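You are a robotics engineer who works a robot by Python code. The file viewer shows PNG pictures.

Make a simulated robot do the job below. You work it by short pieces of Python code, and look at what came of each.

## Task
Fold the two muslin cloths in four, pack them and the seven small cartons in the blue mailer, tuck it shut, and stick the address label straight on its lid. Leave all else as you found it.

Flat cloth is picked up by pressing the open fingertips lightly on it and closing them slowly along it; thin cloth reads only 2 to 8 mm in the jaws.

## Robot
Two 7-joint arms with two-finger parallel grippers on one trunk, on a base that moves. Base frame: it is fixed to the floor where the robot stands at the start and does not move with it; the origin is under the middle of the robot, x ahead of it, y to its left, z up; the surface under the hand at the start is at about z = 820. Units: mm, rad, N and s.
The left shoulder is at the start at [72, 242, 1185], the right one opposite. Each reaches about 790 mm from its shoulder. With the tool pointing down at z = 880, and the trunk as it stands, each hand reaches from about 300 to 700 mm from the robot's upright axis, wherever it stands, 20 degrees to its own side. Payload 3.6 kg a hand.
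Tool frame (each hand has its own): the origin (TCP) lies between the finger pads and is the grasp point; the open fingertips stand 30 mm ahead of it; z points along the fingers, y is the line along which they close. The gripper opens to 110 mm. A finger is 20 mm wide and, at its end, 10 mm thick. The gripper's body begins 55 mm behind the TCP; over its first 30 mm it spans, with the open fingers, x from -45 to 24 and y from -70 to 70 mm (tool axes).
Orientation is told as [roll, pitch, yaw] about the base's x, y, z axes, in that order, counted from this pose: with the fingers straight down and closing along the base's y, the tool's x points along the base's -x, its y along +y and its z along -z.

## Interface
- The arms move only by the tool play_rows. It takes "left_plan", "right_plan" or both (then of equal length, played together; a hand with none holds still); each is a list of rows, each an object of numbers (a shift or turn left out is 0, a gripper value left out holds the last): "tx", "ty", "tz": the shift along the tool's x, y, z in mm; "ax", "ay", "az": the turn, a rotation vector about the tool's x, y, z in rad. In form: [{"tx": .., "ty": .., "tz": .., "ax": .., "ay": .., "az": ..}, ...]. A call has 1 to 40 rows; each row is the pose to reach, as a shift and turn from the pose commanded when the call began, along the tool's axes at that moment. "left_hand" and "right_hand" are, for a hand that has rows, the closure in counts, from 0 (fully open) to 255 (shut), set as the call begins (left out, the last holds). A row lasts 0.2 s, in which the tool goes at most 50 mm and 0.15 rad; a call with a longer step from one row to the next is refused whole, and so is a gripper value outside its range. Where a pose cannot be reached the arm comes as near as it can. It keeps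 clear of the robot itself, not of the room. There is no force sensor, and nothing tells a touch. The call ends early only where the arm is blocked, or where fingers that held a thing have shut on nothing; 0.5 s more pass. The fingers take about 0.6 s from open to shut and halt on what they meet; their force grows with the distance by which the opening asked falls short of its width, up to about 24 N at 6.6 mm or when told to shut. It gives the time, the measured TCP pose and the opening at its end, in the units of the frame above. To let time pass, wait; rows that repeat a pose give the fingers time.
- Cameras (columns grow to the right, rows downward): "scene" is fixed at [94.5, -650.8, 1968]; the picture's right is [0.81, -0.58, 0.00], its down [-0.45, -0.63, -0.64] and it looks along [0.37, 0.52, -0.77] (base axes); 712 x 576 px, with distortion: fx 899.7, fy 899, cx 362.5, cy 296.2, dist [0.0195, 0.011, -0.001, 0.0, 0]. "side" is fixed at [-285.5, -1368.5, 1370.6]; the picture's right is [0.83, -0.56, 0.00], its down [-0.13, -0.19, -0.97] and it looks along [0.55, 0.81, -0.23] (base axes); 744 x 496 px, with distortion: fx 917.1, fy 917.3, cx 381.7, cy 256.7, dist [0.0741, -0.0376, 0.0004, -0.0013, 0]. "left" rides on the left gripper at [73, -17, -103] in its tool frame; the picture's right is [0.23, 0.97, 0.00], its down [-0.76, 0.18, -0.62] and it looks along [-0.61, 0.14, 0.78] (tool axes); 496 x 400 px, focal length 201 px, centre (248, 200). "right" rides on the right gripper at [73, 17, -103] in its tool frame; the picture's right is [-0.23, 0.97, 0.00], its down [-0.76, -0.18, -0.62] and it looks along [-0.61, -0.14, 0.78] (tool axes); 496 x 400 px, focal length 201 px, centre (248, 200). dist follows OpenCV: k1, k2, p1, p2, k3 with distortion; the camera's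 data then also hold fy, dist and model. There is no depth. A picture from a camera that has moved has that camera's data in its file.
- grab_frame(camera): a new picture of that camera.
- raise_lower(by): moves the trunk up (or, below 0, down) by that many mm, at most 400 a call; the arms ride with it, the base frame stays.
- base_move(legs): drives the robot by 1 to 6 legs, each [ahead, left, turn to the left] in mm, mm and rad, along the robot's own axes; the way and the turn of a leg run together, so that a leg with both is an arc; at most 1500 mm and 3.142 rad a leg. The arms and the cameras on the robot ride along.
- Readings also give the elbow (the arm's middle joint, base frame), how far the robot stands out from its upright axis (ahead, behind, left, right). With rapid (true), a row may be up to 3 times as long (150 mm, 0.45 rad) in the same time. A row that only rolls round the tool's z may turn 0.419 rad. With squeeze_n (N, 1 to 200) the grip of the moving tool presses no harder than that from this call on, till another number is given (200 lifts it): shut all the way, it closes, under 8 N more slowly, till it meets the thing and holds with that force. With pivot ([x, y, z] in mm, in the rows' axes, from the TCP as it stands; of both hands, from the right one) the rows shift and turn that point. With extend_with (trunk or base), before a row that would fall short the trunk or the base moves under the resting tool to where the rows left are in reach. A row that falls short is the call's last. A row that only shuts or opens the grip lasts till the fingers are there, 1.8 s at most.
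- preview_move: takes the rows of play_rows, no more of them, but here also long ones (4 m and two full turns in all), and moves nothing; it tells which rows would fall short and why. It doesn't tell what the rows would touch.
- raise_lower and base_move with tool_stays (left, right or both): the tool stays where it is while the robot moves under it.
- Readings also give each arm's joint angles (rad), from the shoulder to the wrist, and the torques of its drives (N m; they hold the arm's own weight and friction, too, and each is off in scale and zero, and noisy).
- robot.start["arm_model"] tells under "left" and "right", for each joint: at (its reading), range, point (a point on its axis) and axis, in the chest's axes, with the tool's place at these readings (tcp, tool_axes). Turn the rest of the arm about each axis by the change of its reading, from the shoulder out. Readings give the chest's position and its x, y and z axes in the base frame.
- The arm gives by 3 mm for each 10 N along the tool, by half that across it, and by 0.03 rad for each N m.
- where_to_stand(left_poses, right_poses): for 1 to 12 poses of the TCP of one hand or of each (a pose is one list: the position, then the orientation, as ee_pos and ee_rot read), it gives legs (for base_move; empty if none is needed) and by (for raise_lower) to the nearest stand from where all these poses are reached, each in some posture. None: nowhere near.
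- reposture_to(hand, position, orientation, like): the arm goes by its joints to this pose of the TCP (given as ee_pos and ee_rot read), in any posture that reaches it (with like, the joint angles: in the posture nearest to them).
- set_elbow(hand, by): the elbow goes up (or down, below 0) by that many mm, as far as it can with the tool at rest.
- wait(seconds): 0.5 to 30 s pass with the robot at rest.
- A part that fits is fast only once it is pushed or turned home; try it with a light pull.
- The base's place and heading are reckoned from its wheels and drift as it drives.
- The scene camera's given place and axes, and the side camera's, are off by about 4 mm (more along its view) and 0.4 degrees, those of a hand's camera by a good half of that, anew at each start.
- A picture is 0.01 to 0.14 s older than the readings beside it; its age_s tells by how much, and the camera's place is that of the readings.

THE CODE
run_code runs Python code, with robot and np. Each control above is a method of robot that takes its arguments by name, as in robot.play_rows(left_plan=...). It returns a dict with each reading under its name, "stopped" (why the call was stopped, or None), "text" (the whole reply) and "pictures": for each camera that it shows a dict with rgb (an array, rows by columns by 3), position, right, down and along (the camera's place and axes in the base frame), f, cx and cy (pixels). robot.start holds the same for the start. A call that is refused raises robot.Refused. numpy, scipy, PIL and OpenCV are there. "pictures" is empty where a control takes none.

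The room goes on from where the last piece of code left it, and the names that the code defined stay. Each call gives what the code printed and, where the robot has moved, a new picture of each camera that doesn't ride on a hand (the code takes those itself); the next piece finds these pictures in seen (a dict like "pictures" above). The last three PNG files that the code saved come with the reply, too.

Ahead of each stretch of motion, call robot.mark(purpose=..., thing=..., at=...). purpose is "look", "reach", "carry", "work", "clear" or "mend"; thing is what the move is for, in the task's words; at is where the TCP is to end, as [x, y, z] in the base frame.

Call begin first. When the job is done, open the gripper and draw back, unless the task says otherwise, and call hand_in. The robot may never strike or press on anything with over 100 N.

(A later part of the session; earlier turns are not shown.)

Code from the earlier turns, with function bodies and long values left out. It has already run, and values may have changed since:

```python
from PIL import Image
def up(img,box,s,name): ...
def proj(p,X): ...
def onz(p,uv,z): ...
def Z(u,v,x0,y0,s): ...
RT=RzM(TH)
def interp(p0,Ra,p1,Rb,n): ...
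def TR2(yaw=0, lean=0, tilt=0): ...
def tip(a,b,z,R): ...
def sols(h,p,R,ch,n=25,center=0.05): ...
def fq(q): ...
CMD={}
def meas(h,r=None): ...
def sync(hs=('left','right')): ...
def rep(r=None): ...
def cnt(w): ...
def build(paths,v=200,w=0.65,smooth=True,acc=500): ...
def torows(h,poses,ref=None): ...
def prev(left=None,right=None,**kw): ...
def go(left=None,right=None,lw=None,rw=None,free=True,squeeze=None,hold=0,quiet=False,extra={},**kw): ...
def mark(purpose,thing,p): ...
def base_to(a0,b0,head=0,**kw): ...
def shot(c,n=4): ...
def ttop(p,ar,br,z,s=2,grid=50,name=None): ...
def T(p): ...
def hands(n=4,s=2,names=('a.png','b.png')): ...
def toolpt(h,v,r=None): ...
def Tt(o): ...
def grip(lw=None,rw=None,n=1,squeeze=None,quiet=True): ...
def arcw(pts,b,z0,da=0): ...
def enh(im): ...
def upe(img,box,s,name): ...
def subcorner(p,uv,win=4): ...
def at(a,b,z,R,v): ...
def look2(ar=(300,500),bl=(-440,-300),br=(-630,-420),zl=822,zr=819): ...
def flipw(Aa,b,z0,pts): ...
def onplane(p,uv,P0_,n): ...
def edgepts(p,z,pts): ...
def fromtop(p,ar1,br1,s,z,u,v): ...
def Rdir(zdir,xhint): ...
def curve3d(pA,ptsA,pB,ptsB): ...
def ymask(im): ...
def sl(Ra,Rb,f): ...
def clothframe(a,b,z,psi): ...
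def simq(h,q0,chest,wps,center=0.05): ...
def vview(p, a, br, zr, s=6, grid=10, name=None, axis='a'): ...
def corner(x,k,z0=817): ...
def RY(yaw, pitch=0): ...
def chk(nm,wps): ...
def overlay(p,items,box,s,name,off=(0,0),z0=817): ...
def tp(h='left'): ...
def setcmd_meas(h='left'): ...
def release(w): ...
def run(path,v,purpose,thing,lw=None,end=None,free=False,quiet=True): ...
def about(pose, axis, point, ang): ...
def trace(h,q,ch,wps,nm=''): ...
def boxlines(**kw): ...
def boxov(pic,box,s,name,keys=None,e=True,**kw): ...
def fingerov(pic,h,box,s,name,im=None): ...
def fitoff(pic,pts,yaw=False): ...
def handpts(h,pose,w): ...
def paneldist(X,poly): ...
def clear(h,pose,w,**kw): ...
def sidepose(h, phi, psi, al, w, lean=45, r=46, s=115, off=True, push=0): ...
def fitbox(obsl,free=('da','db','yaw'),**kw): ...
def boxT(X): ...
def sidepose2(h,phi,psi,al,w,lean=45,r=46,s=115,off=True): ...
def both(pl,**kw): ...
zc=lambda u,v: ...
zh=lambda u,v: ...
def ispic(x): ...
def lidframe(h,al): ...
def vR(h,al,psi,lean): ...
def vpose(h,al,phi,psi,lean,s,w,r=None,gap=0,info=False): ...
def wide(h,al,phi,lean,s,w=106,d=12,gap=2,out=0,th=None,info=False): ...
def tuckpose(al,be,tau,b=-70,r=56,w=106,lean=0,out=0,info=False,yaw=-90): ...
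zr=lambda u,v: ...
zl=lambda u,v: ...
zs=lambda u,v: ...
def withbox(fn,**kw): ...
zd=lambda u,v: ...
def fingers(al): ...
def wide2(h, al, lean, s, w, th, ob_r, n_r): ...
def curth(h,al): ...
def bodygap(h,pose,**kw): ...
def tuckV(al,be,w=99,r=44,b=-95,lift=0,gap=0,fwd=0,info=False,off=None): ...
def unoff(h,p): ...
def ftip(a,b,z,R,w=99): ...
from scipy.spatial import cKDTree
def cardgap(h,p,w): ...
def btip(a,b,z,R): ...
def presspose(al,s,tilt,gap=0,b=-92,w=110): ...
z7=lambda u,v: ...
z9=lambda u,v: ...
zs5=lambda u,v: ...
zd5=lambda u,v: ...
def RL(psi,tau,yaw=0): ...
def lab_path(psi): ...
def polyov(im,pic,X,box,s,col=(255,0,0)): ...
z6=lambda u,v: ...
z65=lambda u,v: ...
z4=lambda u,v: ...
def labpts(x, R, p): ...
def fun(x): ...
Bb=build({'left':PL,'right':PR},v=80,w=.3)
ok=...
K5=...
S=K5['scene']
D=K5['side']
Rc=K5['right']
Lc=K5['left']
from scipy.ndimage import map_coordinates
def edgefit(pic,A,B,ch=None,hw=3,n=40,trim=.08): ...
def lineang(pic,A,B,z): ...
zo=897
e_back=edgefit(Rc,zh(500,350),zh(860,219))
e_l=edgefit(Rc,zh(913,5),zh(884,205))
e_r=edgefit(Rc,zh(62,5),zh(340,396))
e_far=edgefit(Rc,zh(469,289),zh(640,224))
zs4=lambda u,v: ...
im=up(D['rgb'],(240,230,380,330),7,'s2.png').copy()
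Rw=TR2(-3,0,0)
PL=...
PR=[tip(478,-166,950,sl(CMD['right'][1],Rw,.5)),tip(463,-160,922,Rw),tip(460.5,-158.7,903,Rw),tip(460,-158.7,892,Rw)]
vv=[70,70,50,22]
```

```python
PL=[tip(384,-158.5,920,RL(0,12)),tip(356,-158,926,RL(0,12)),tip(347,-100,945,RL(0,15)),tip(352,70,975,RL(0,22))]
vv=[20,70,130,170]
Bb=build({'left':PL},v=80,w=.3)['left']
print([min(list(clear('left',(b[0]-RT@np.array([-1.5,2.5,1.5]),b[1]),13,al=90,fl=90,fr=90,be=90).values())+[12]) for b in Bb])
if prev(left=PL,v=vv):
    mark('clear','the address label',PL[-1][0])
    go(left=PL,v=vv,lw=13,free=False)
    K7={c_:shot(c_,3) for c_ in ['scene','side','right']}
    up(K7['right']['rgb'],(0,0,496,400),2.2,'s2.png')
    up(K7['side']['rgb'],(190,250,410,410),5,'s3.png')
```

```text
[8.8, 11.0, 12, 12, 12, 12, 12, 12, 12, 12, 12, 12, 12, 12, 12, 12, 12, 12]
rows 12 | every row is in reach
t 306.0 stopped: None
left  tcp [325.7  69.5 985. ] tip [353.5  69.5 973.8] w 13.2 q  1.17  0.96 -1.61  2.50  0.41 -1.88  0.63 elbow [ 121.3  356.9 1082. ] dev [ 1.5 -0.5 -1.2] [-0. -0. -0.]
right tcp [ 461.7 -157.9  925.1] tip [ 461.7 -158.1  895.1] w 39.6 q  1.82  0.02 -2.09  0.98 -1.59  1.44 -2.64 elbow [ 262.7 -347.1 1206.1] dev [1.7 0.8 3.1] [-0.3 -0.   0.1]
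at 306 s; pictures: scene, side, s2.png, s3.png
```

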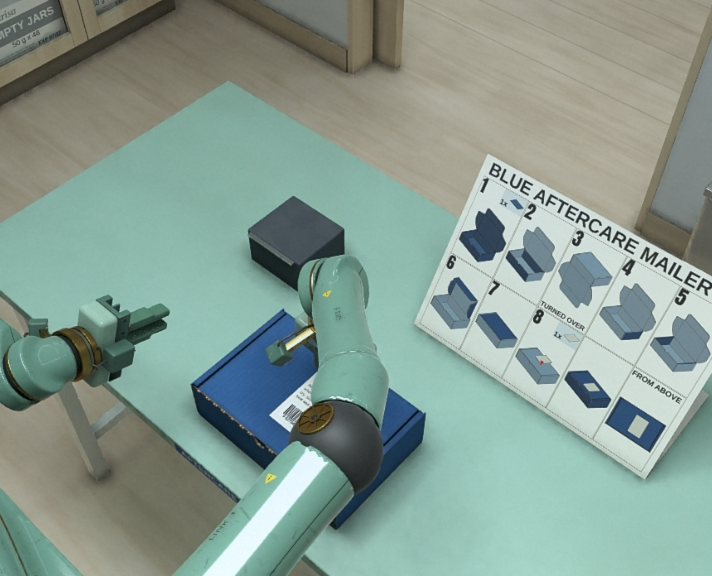

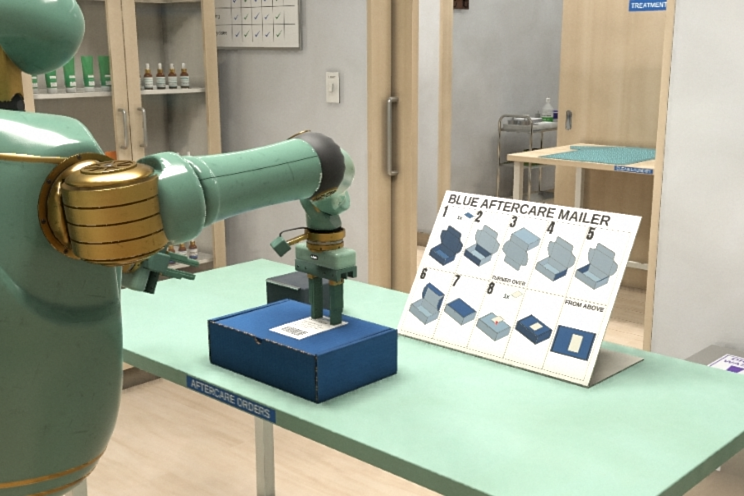

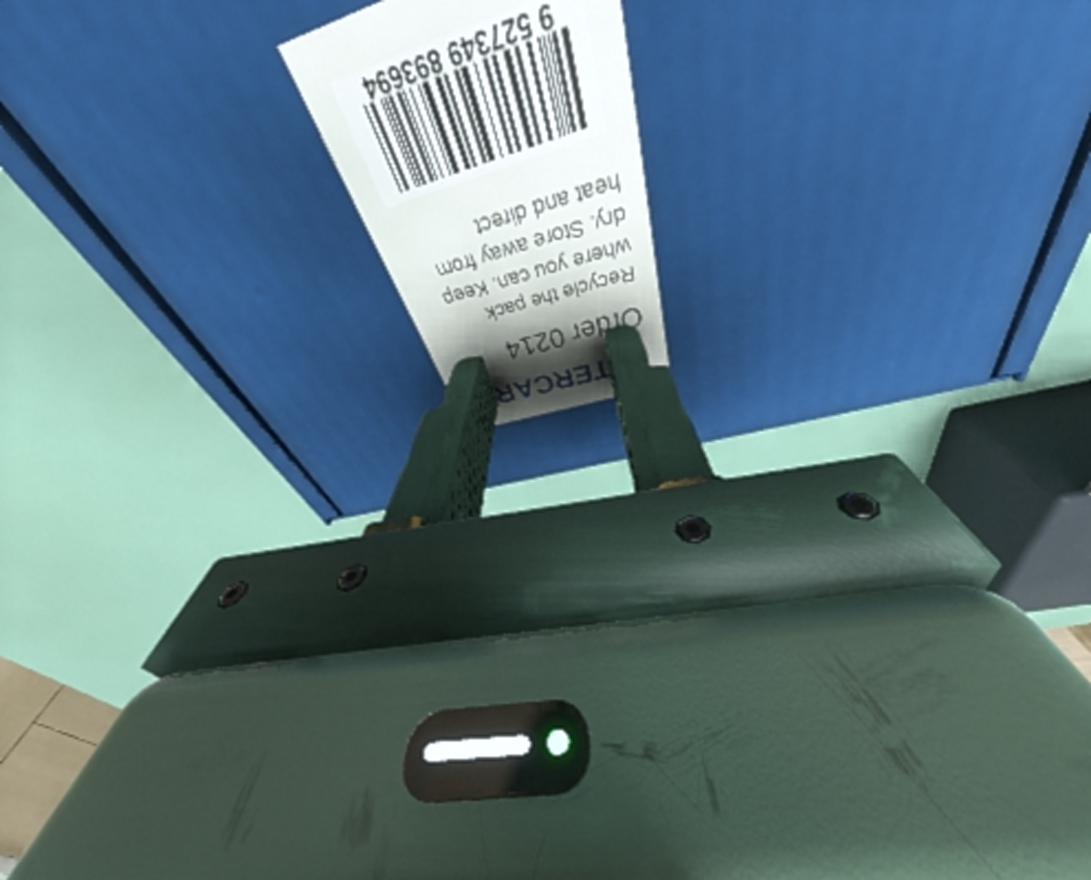

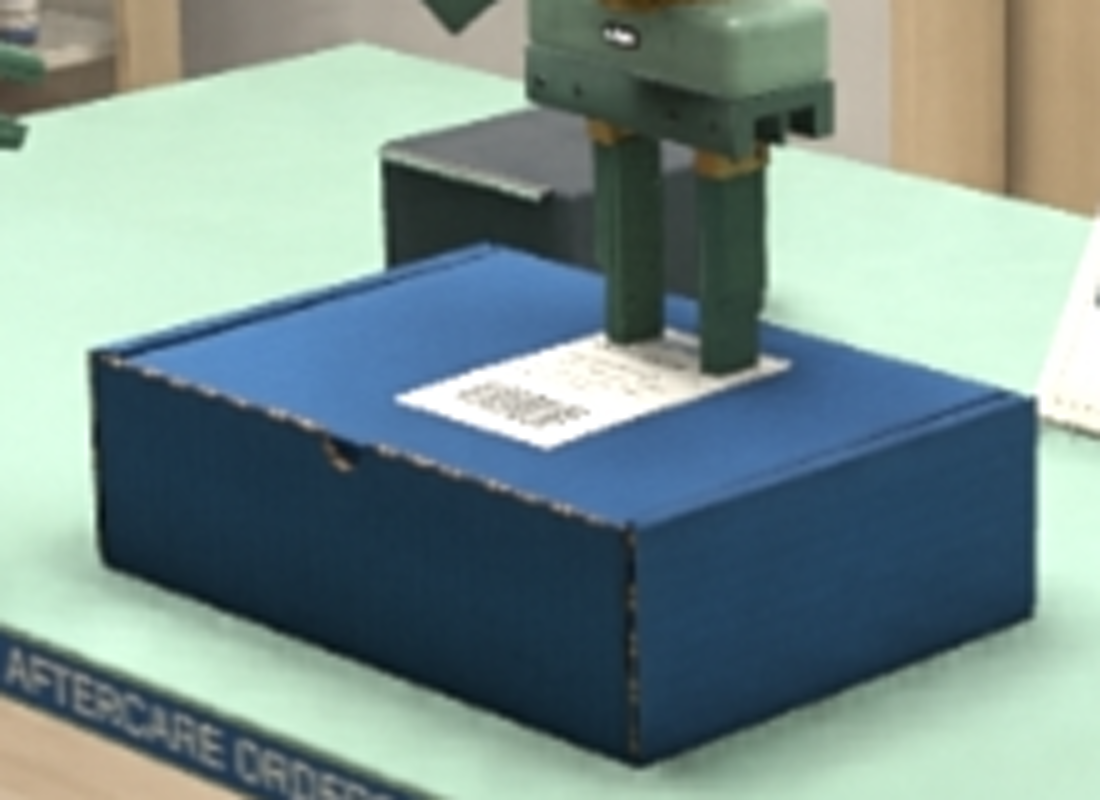

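```python
Rc=K7['right']
nr=T(onz(Rc,zh(277,46),895)); fa=T(onz(Rc,zh(555,412),895)); print(np.round(nr,1),np.round(fa,1))
for nm,e in[('label L',(zh(621,5),zh(666,350))),('label R',(zh(282,55),zh(440,375))),('back',(zh(720,437),zh(980,381)))]: print(nm,[np.round(x,1) for x in lineang(Rc,*edgefit(Rc,*e),895)])
am=(nr[0]+fa[0])/2; an=nr[0]+18
for a0_,a1 in[(460,am),(am,an)]:
    PR=[tip(a0_-1,-158.3,900,Rw),tip((a0_+a1)/2,-158.3,904,Rw),tip(a1+.5,-158.3,900,Rw),tip(a1-1,-158.3,891.3,Rw)]
    if prev(right=PR,v=[45,80,80,28]):
        mark('work','the address label, pressed down',PR[-1][0])
        go(right=PR,v=[45,80,80,28],hold=1,free=False)
K8={c_:shot(c_,3) for c_ in ['scene','side','right']}
up(K8['right']['rgb'],(0,0,496,400),2.2,'s2.png')
upe(K8['side']['rgb'],(190,250,410,410),5,'s3.png')
```

```text
[ 365.9 -194.1  895. ] [ 479.9 -160.5  895. ]
label L [array([ 380.8, -118.5,  895. ]), array([ 466. , -118.4,  895. ]), np.float64(0.1)]
label R [array([ 367.5, -194.3,  895. ]), array([ 454.1, -194.7,  895. ]), np.float64(-0.3)]
back [array([ 509.4, -102.8,  895. ]), array([509.3, -14.7, 895. ]), np.float64(0.1)]
rows 6 | every row is in reach
t 307.6 stopped: None
left  tcp [325.4  70.  985.4] tip [353.2  70.  974.2] w 13.2 q  1.17  0.96 -1.61  2.51  0.41 -1.88  0.62 elbow [ 121.3  356.9 1082. ] dev [ 1.2 -0.  -0.8] [-0.1 -0.  -0. ]
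right tcp [ 423.7 -157.7  924.1] tip [ 423.7 -157.7  894.1] w 39.6 q  1.87  0.10 -2.09  1.24 -1.63  1.37 -2.45 elbow [ 262.  -372.7 1221. ] dev [1.8 0.6 2.8] [-0.1  0.   0. ]
rows 6 | every row is in reach
t 309.1 stopped: None
left  tcp [325.5  69.9 985.2] tip [353.3  69.9 974. ] w 13.2 q  1.17  0.96 -1.61  2.51  0.41 -1.88  0.62 elbow [ 121.3  356.9 1082. ] dev [ 1.3 -0.1 -1. ] [-0. -0. -0.]
right tcp [ 384.4 -157.8  923.4] tip [ 384.4 -157.8  893.4] w 39.6 q  1.90  0.16 -2.09  1.45 -1.68  1.32 -2.28 elbow [ 259.8 -390.5 1231.9] dev [1.5 0.5 2.1] [0. 0. 0.]
at 309 s; pictures: scene, side, s2.png, s3.png
```

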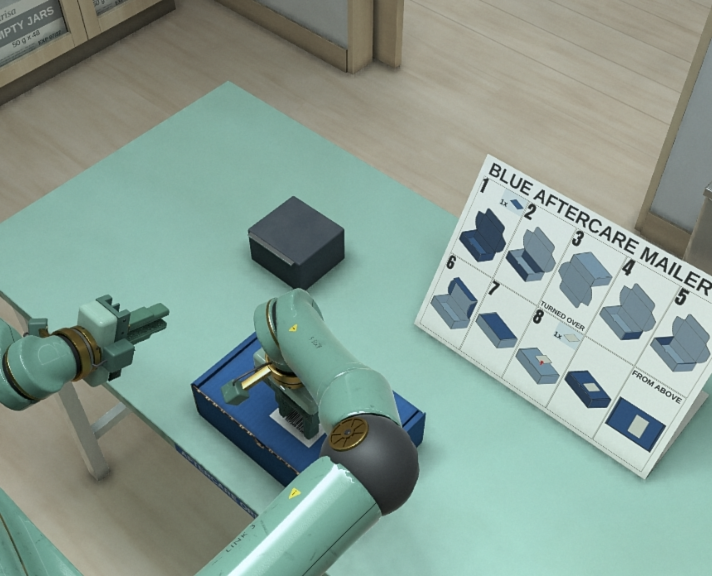

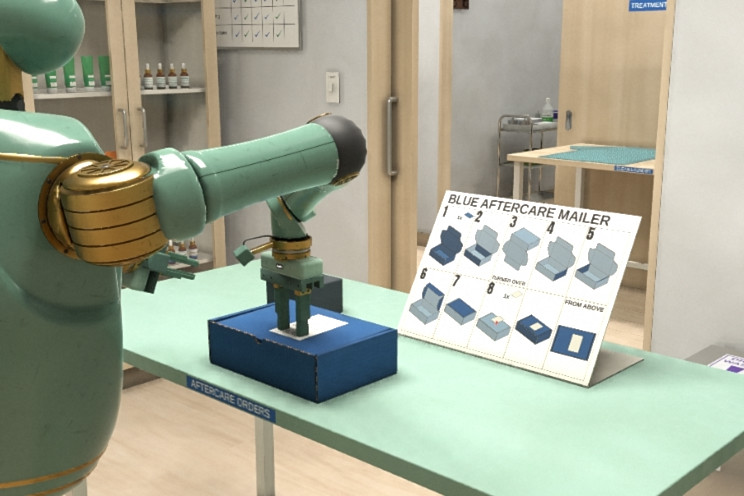

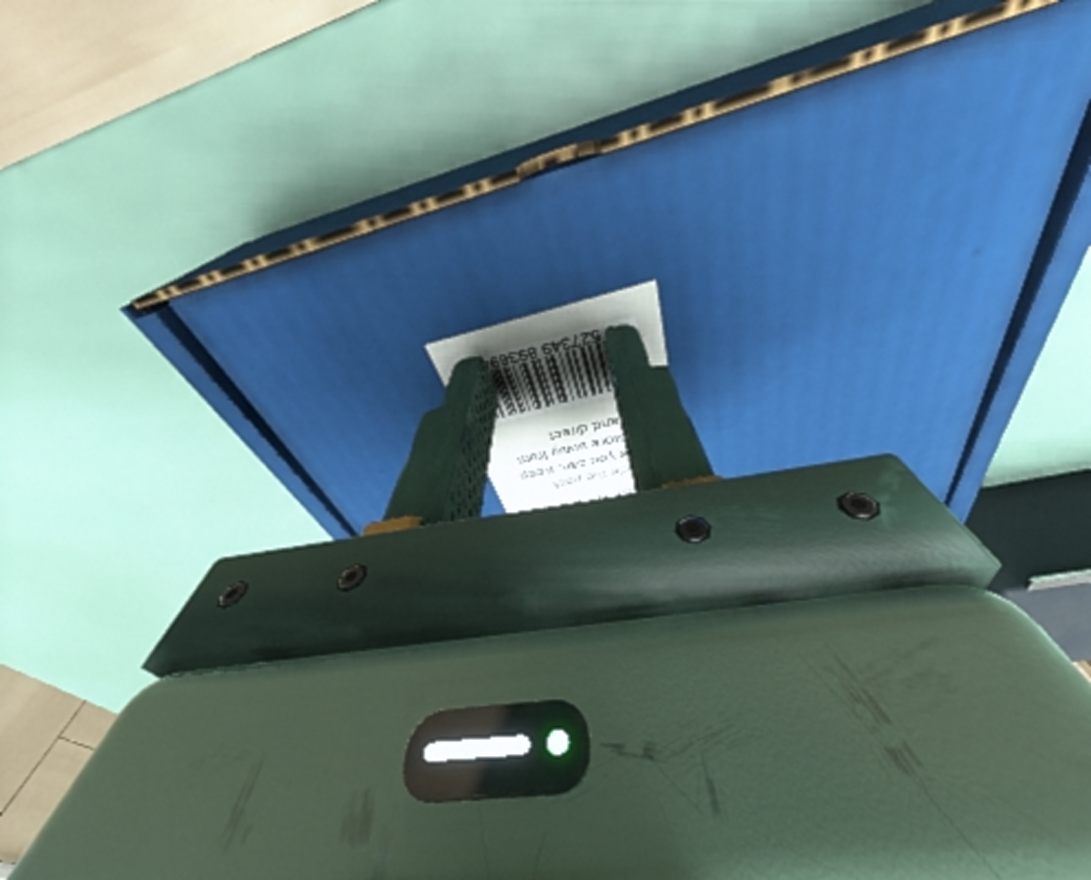

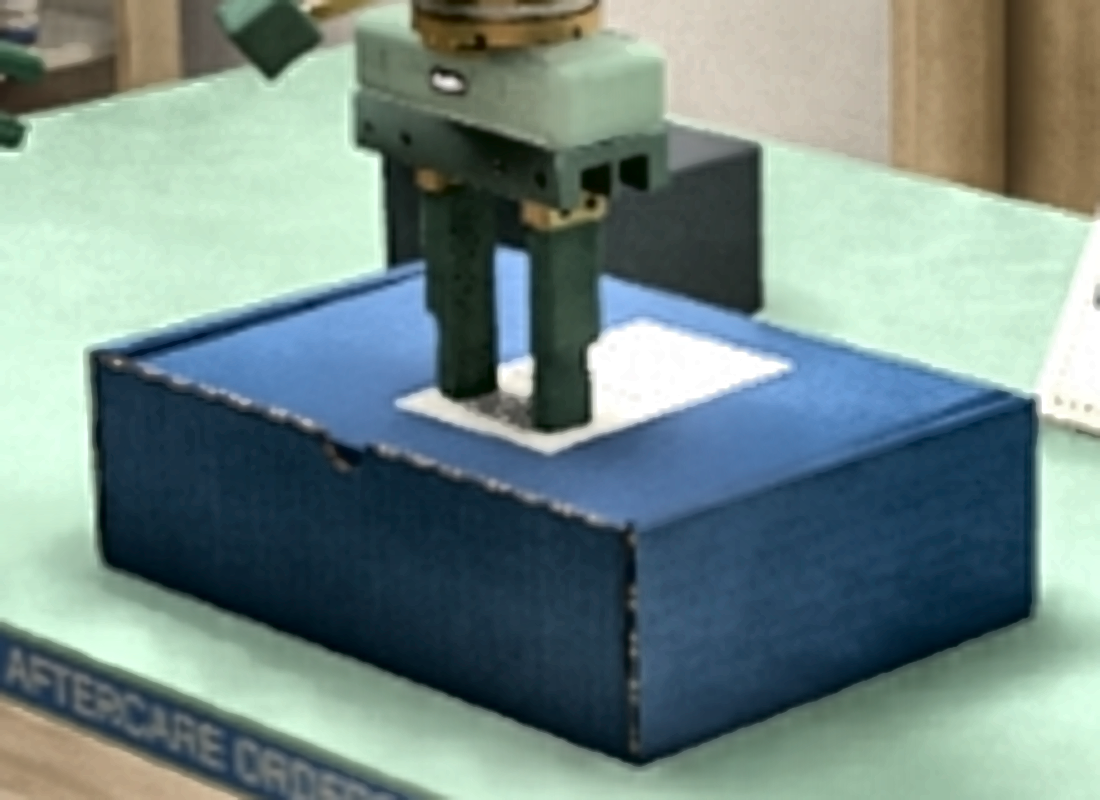

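```python
def labmeas(pic,z,guess):
    out={}
    for nm,(A,B) in guess.items():
        uv=proj(pic,np.array([(*A,z),(*B,z)])@RT.T); out[nm]=lineang(pic,*edgefit(pic,uv[0],uv[1],hw=5),z)
    return out
Rc=K8['right']
b4=[T(onz(Rc,zh(*uv),893.4)) for uv in[(425,345),(656,279),(120,309)]]; print('before',np.round(b4,1))
PR=[tip(an-1,-158.3,893.9,Rw),tip(an+6,-158.3,893.9,Rw),tip(an+8,-162,912,Rw),tip(430,-185,965,Rw)]
vv=[20,20,70,150]
if prev(right=PR,v=vv):
    mark('work','the address label, a light rub to check it holds',PR[1][0])
    go(right=PR,v=vv,free=False)
K9={c_:shot(c_,3) for c_ in ['scene','side','right']}
up(K9['right']['rgb'],(0,0,496,400),2.2,'s2.png')
upe(K9['side']['rgb'],(190,250,410,410),5,'s3.png')
```

```text
before [[ 364.8 -194.   893.4]
 [ 364.3 -118.5  893.4]
 [ 327.3 -279.6  893.4]]
rows 8 | every row is in reach
t 311.2 stopped: None
left  tcp [326.   69.9 984.7] tip [353.8  69.9 973.4] w 13.2 q  1.17  0.96 -1.61  2.51  0.41 -1.88  0.62 elbow [ 121.3  356.9 1082. ] dev [ 1.8 -0.1 -1.5] [ 0.   0.1 -0. ]
right tcp [ 431.5 -185.3  994.7] tip [ 431.3 -185.3  964.7] w 39.6 q  2.00  0.18 -2.06  1.29 -1.58  1.49 -2.56 elbow [ 252.8 -398.1 1264. ] dev [ 1.5 -0.3 -0.3] [0.  0.3 0. ]
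at 311 s; pictures: scene, side, s2.png, s3.png
```

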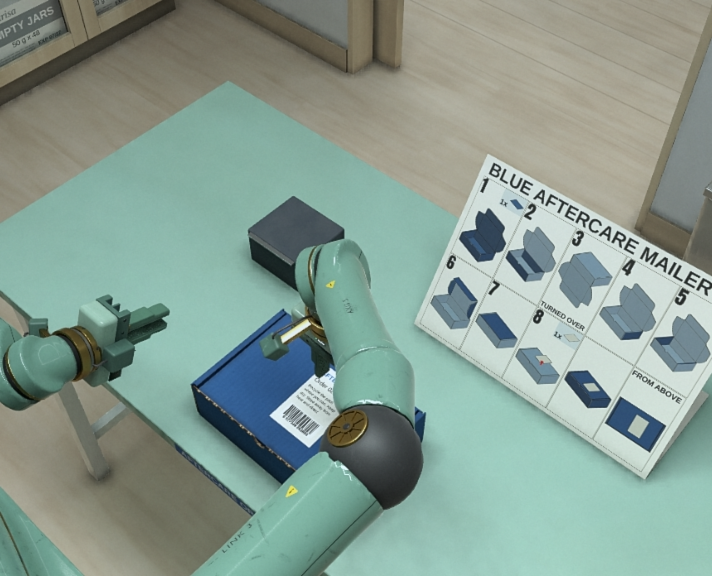

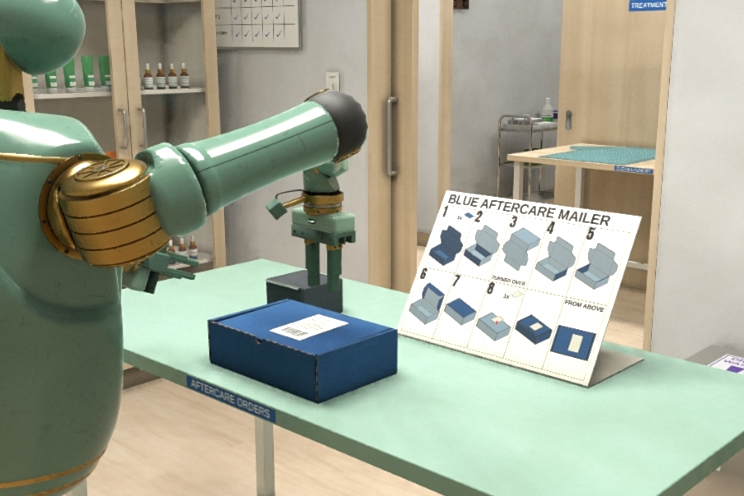

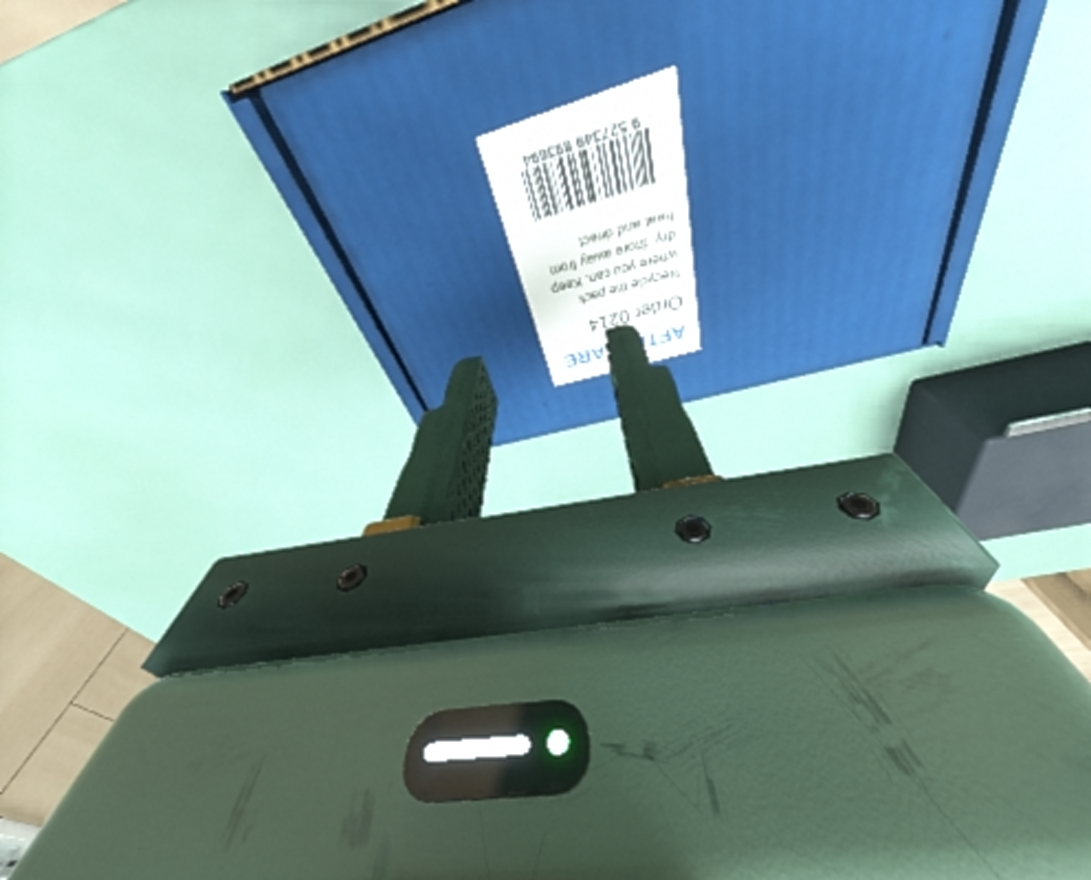

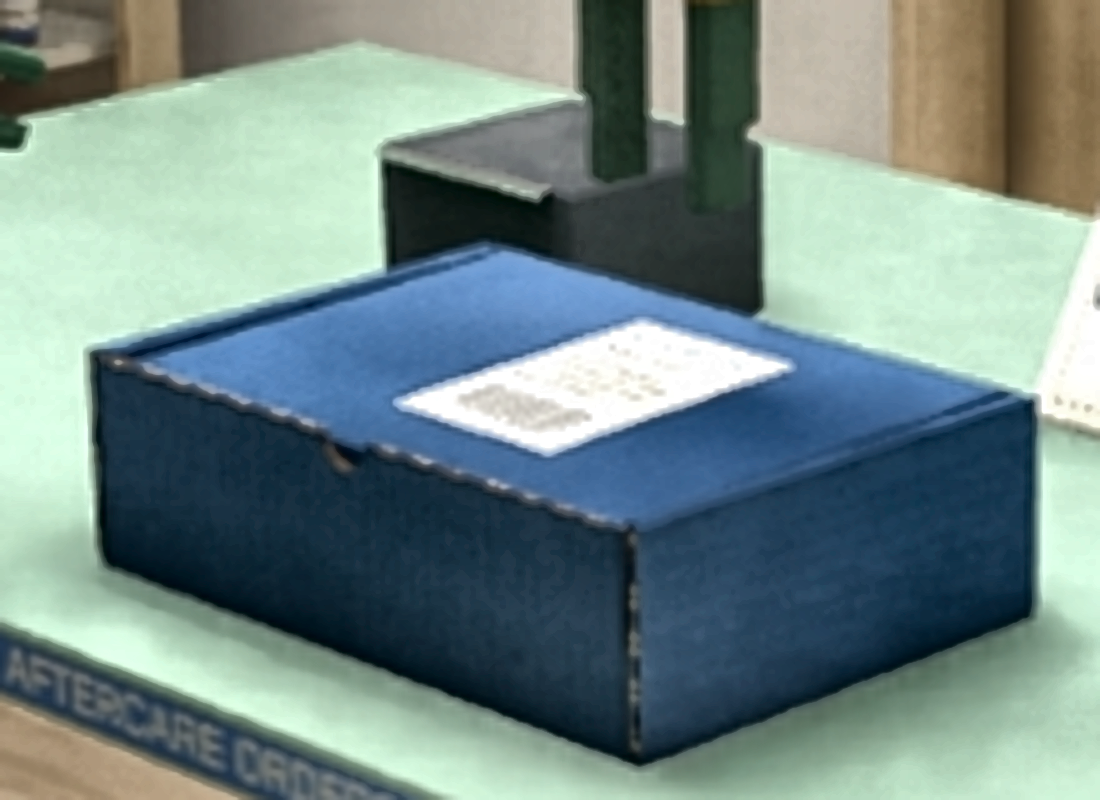

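```python
Rc=K9['right']; z=894
E={'near':(zh(475,137),zh(677,65)),'left':(zh(677,65),zh(701,349)),'right':(zh(475,137),zh(553,386)),'box back':(zh(700,400),zh(925,347)),'box left':(zh(1046,5),zh(947,335)),'box right':(zh(224,100),zh(415,415))}
for nm,e in E.items(): print(nm,[np.round(x,1) for x in lineang(Rc,*edgefit(Rc,*e),z)])
print('front-right corner',np.round(T(onz(Rc,zh(220,93),z)),1),'far corners',np.round(T(onz(Rc,zh(553,386),z)),1),np.round(T(onz(Rc,zh(701,349),z)),1))
zq=lambda u,v:Z(u,v,190,250,5)
for k in['K7','K8','K9']:
    D=globals()[k]['side']
    print(k,[np.round(np.mean(edgefit(D,zq(*A),zq(*B),ch=lambda im:im[...,1]),0),2) for A,B in[((1036,420),(1034,600)),((95,380),(101,540)),((405,408),(535,450))]])
```

```text
near [array([ 365.5, -194.8,  894. ]), array([ 365.5, -118.8,  894. ]), np.float64(0.0)]
left [array([ 365.7, -119.2,  894. ]), array([ 479.8, -118.5,  894. ]), np.float64(0.3)]
right [array([ 365.5, -194.9,  894. ]), array([ 479.9, -195.4,  894. ]), np.float64(-0.2)]
box back [array([ 510.1, -121.1,  894. ]), array([510.2,  -9.8, 894. ]), np.float64(-0.1)]
box left [array([384.4,   0. , 894. ]), array([506.,  -1., 894.]), np.float64(-0.5)]
box right [array([ 329.6, -278.6,  894. ]), array([ 477.3, -278.2,  894. ]), np.float64(0.2)]
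front-right corner [ 327.5 -278.7  894. ] far corners [ 479.9 -195.9  894. ] [ 479.9 -118.3  894. ]
K7 [array([396.9, 351.6]), array([208.2, 341.6]), array([283.9, 334.4])]
K8 [array([396.9, 351.6]), array([208.2, 341.6]), array([283.8, 334.8])]
K9 [array([396.9, 351.6]), array([208.2, 341.6]), array([283.7, 335.1])]
at 311 s; pictures: none, as the robot has not moved
```

```python
PR=[tip(418,-160,912,Rw),tip(416,-158.3,892.4,Rw)]
PR2=[tip(423,-158.3,892.4,Rw)]
if prev(right=PR+PR2,v=60):
    mark('work','the address label, a light rub to check it holds',PR2[-1][0])
    go(right=PR+PR2,v=[130,35,15],free=False)
K10={c_:shot(c_,3) for c_ in ['scene','side','right']}
for k in['K9','K10']:
    D=globals()[k]['side']
    print(k,[np.round(np.mean(edgefit(D,zq(*A),zq(*B),ch=lambda im:im[...,1],hw=5),0),2) for A,B in[((1036,420),(1034,600)),((95,380),(101,540)),((405,408),(535,450))]])
up(K10['right']['rgb'],(0,0,496,400),2.2,'s2.png')
```

```text
rows 8 | every row is in reach
t 313.3 stopped: None
left  tcp [325.1  70.1 984.9] tip [352.9  70.1 973.7] w 13.2 q  1.17  0.96 -1.61  2.51  0.41 -1.88  0.62 elbow [ 121.3  356.9 1082. ] dev [ 0.9  0.1 -1.3] [-0. -0. -0.]
right tcp [ 422.8 -157.5  924.1] tip [ 422.7 -157.7  894.1] w 39.6 q  1.86  0.10 -2.08  1.23 -1.63  1.38 -2.45 elbow [ 261.7 -372.4 1220. ] dev [-0.2  0.8  1.7] [-0.2  0.2 -0.1]
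K9 [array([396.9, 351.6]), array([208.2, 341.6]), array([283.7, 335. ])]
K10 [array([397.4, 351.6]), array([208.6, 341.6]), array([283.9, 334.3])]
at 313 s; pictures: scene, side, s2.png
```

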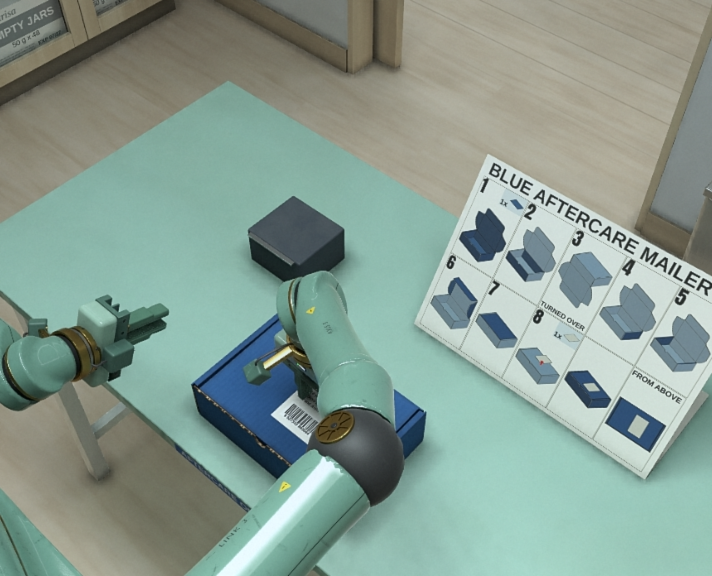

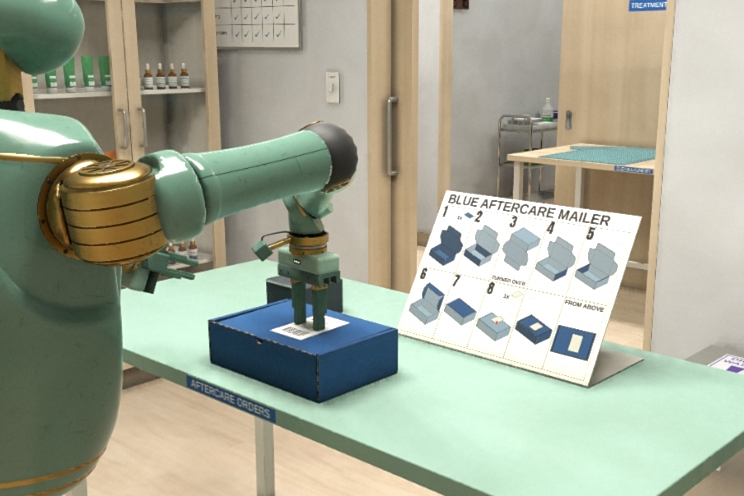

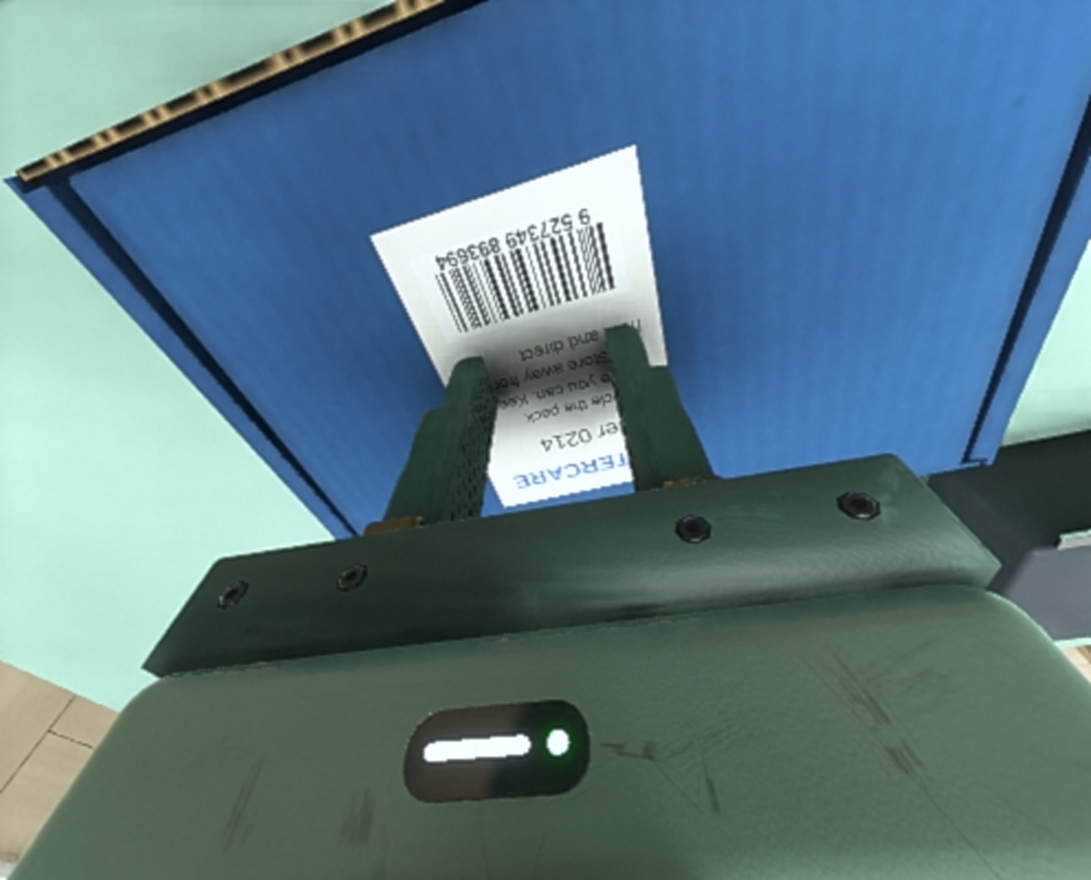

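```python
rep()
print(K10.keys())
```

```text
t 313.3 stopped: None
left  tcp [325.1  70.1 984.9] tip [352.9  70.1 973.7] w 13.2 q  1.17  0.96 -1.61  2.51  0.41 -1.88  0.62 elbow [ 121.3  356.9 1082. ] dev [ 0.9  0.1 -1.3] [-0. -0. -0.]
right tcp [ 422.8 -157.5  924.1] tip [ 422.7 -157.7  894.1] w 39.6 q  1.86  0.10 -2.08  1.23 -1.63  1.38 -2.45 elbow [ 261.7 -372.4 1220. ] dev [-0.2  0.8  1.7] [-0.2  0.2 -0.1]
dict_keys(['scene', 'side', 'right'])
at 313 s; pictures: none, as the robot has not moved
```

```python
p=K10['right']
up(p['rgb'],(0,0,496,400),2.2,'r10.png')
for n,uv in [('lab1',zh(370,236)),('lab2',zh(636,144)),('box',zh(3,180))]:
    print(n, onz(p,uv,894), RT.T@onz(p,uv,894))
Image.fromarray(K10['scene']['rgb']).save('s10.png')
```

```text
lab1 [ 402.2 -106.4  894. ] [ 368.  -194.1  894. ]
lab2 [384.7 -33.1 894. ] [ 367.4 -118.7  894. ]
box [ 383.3 -198.8  894. ] [ 328.8 -279.9  894. ]
at 313 s; pictures: r10.png, s10.png
```

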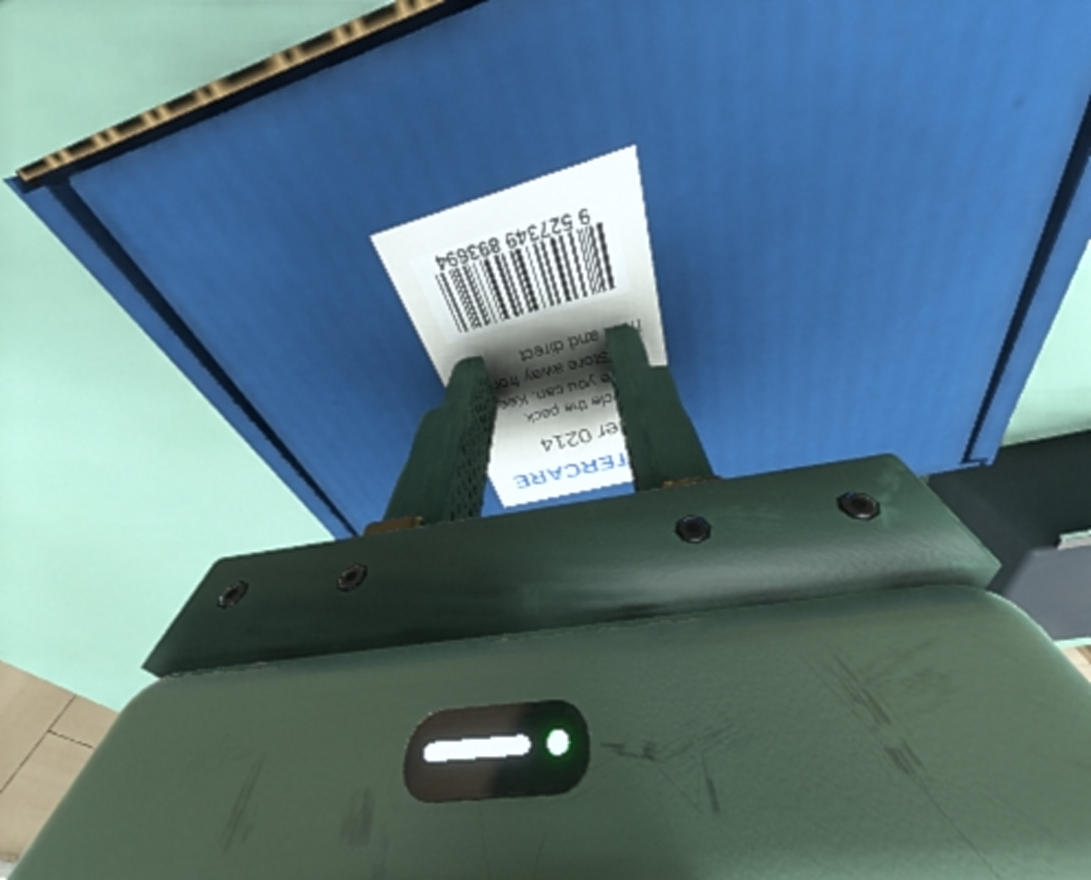

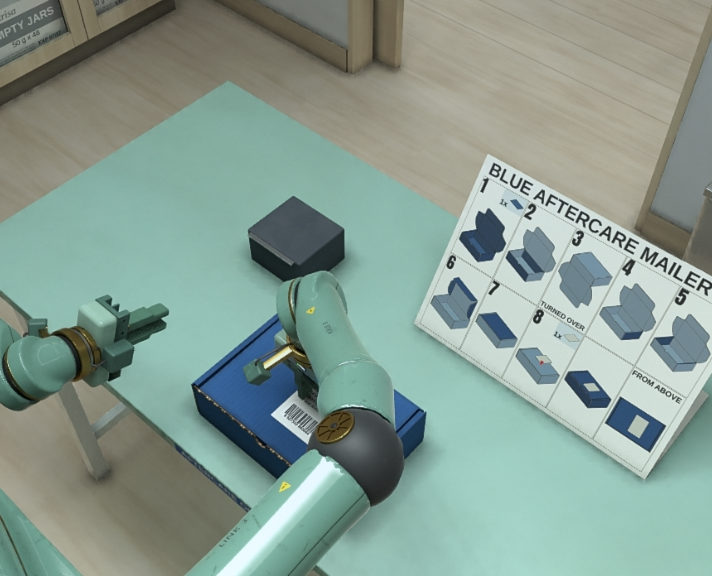

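```python
Rw=TR2(-3,0,0)
P1=[tip(423,-158,922,Rw)]
P2=[tip(415,-215,965,Rw),tip(395,-345,995,Rw)]
ok=prev(right=P1+P2,v=150)
print(ok)
```

```text
rows 9 | every row is in reach
True
at 313 s; pictures: scene, side
```

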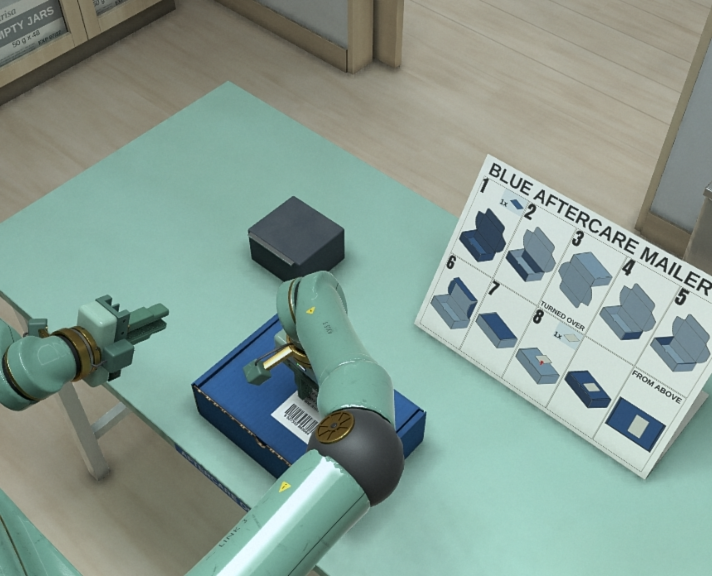

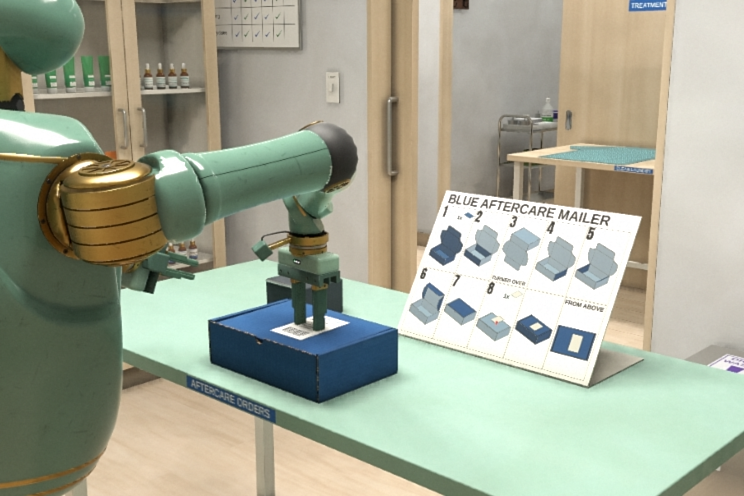

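```python
P2=[tip(415,-215,965,Rw),tip(385,-370,995,Rw)]
mark('clear','address label',P2[-1][0])
go(right=P1,v=120,free=False,quiet=True)
K11={'right':robot.grab_frame(camera='right')['pictures']['right']}
go(right=P2,left=[CMD['left'],CMD['left']],lw=100,rw=100,v=200,free=False)
K12={c:shot(c,6) for c in ('scene','side','right','left')}
up(K11['right']['rgb'],(0,0,496,400),2.2,'r11.png')
up(K12['scene']['rgb'],(170,280,450,520),4,'s12.png')
up(K12['side']['rgb'],(190,270,420,420),4.5,'d12.png')
```

```text
t 316.1 stopped: None
left  tcp [326.5  70.  985.4] tip [354.3  70.  974.1] w 99.9 q  1.17  0.96 -1.61  2.51  0.41 -1.87  0.62 elbow [ 121.3  357.  1083.1] dev [ 2.3  0.  -0.8] [-0.1  0.1 -0. ]
right tcp [ 385.7 -370.1 1024.8] tip [ 385.8 -370.   994.8] w 100.1 q  2.23  0.72 -2.21  1.72 -1.65  1.48 -2.69 elbow [ 177.  -554.1 1296. ] dev [ 0.7 -0.1 -0.2] [ 0.1 -0.1 -0. ]
at 316 s; pictures: scene, side, r11.png, s12.png, d12.png
```

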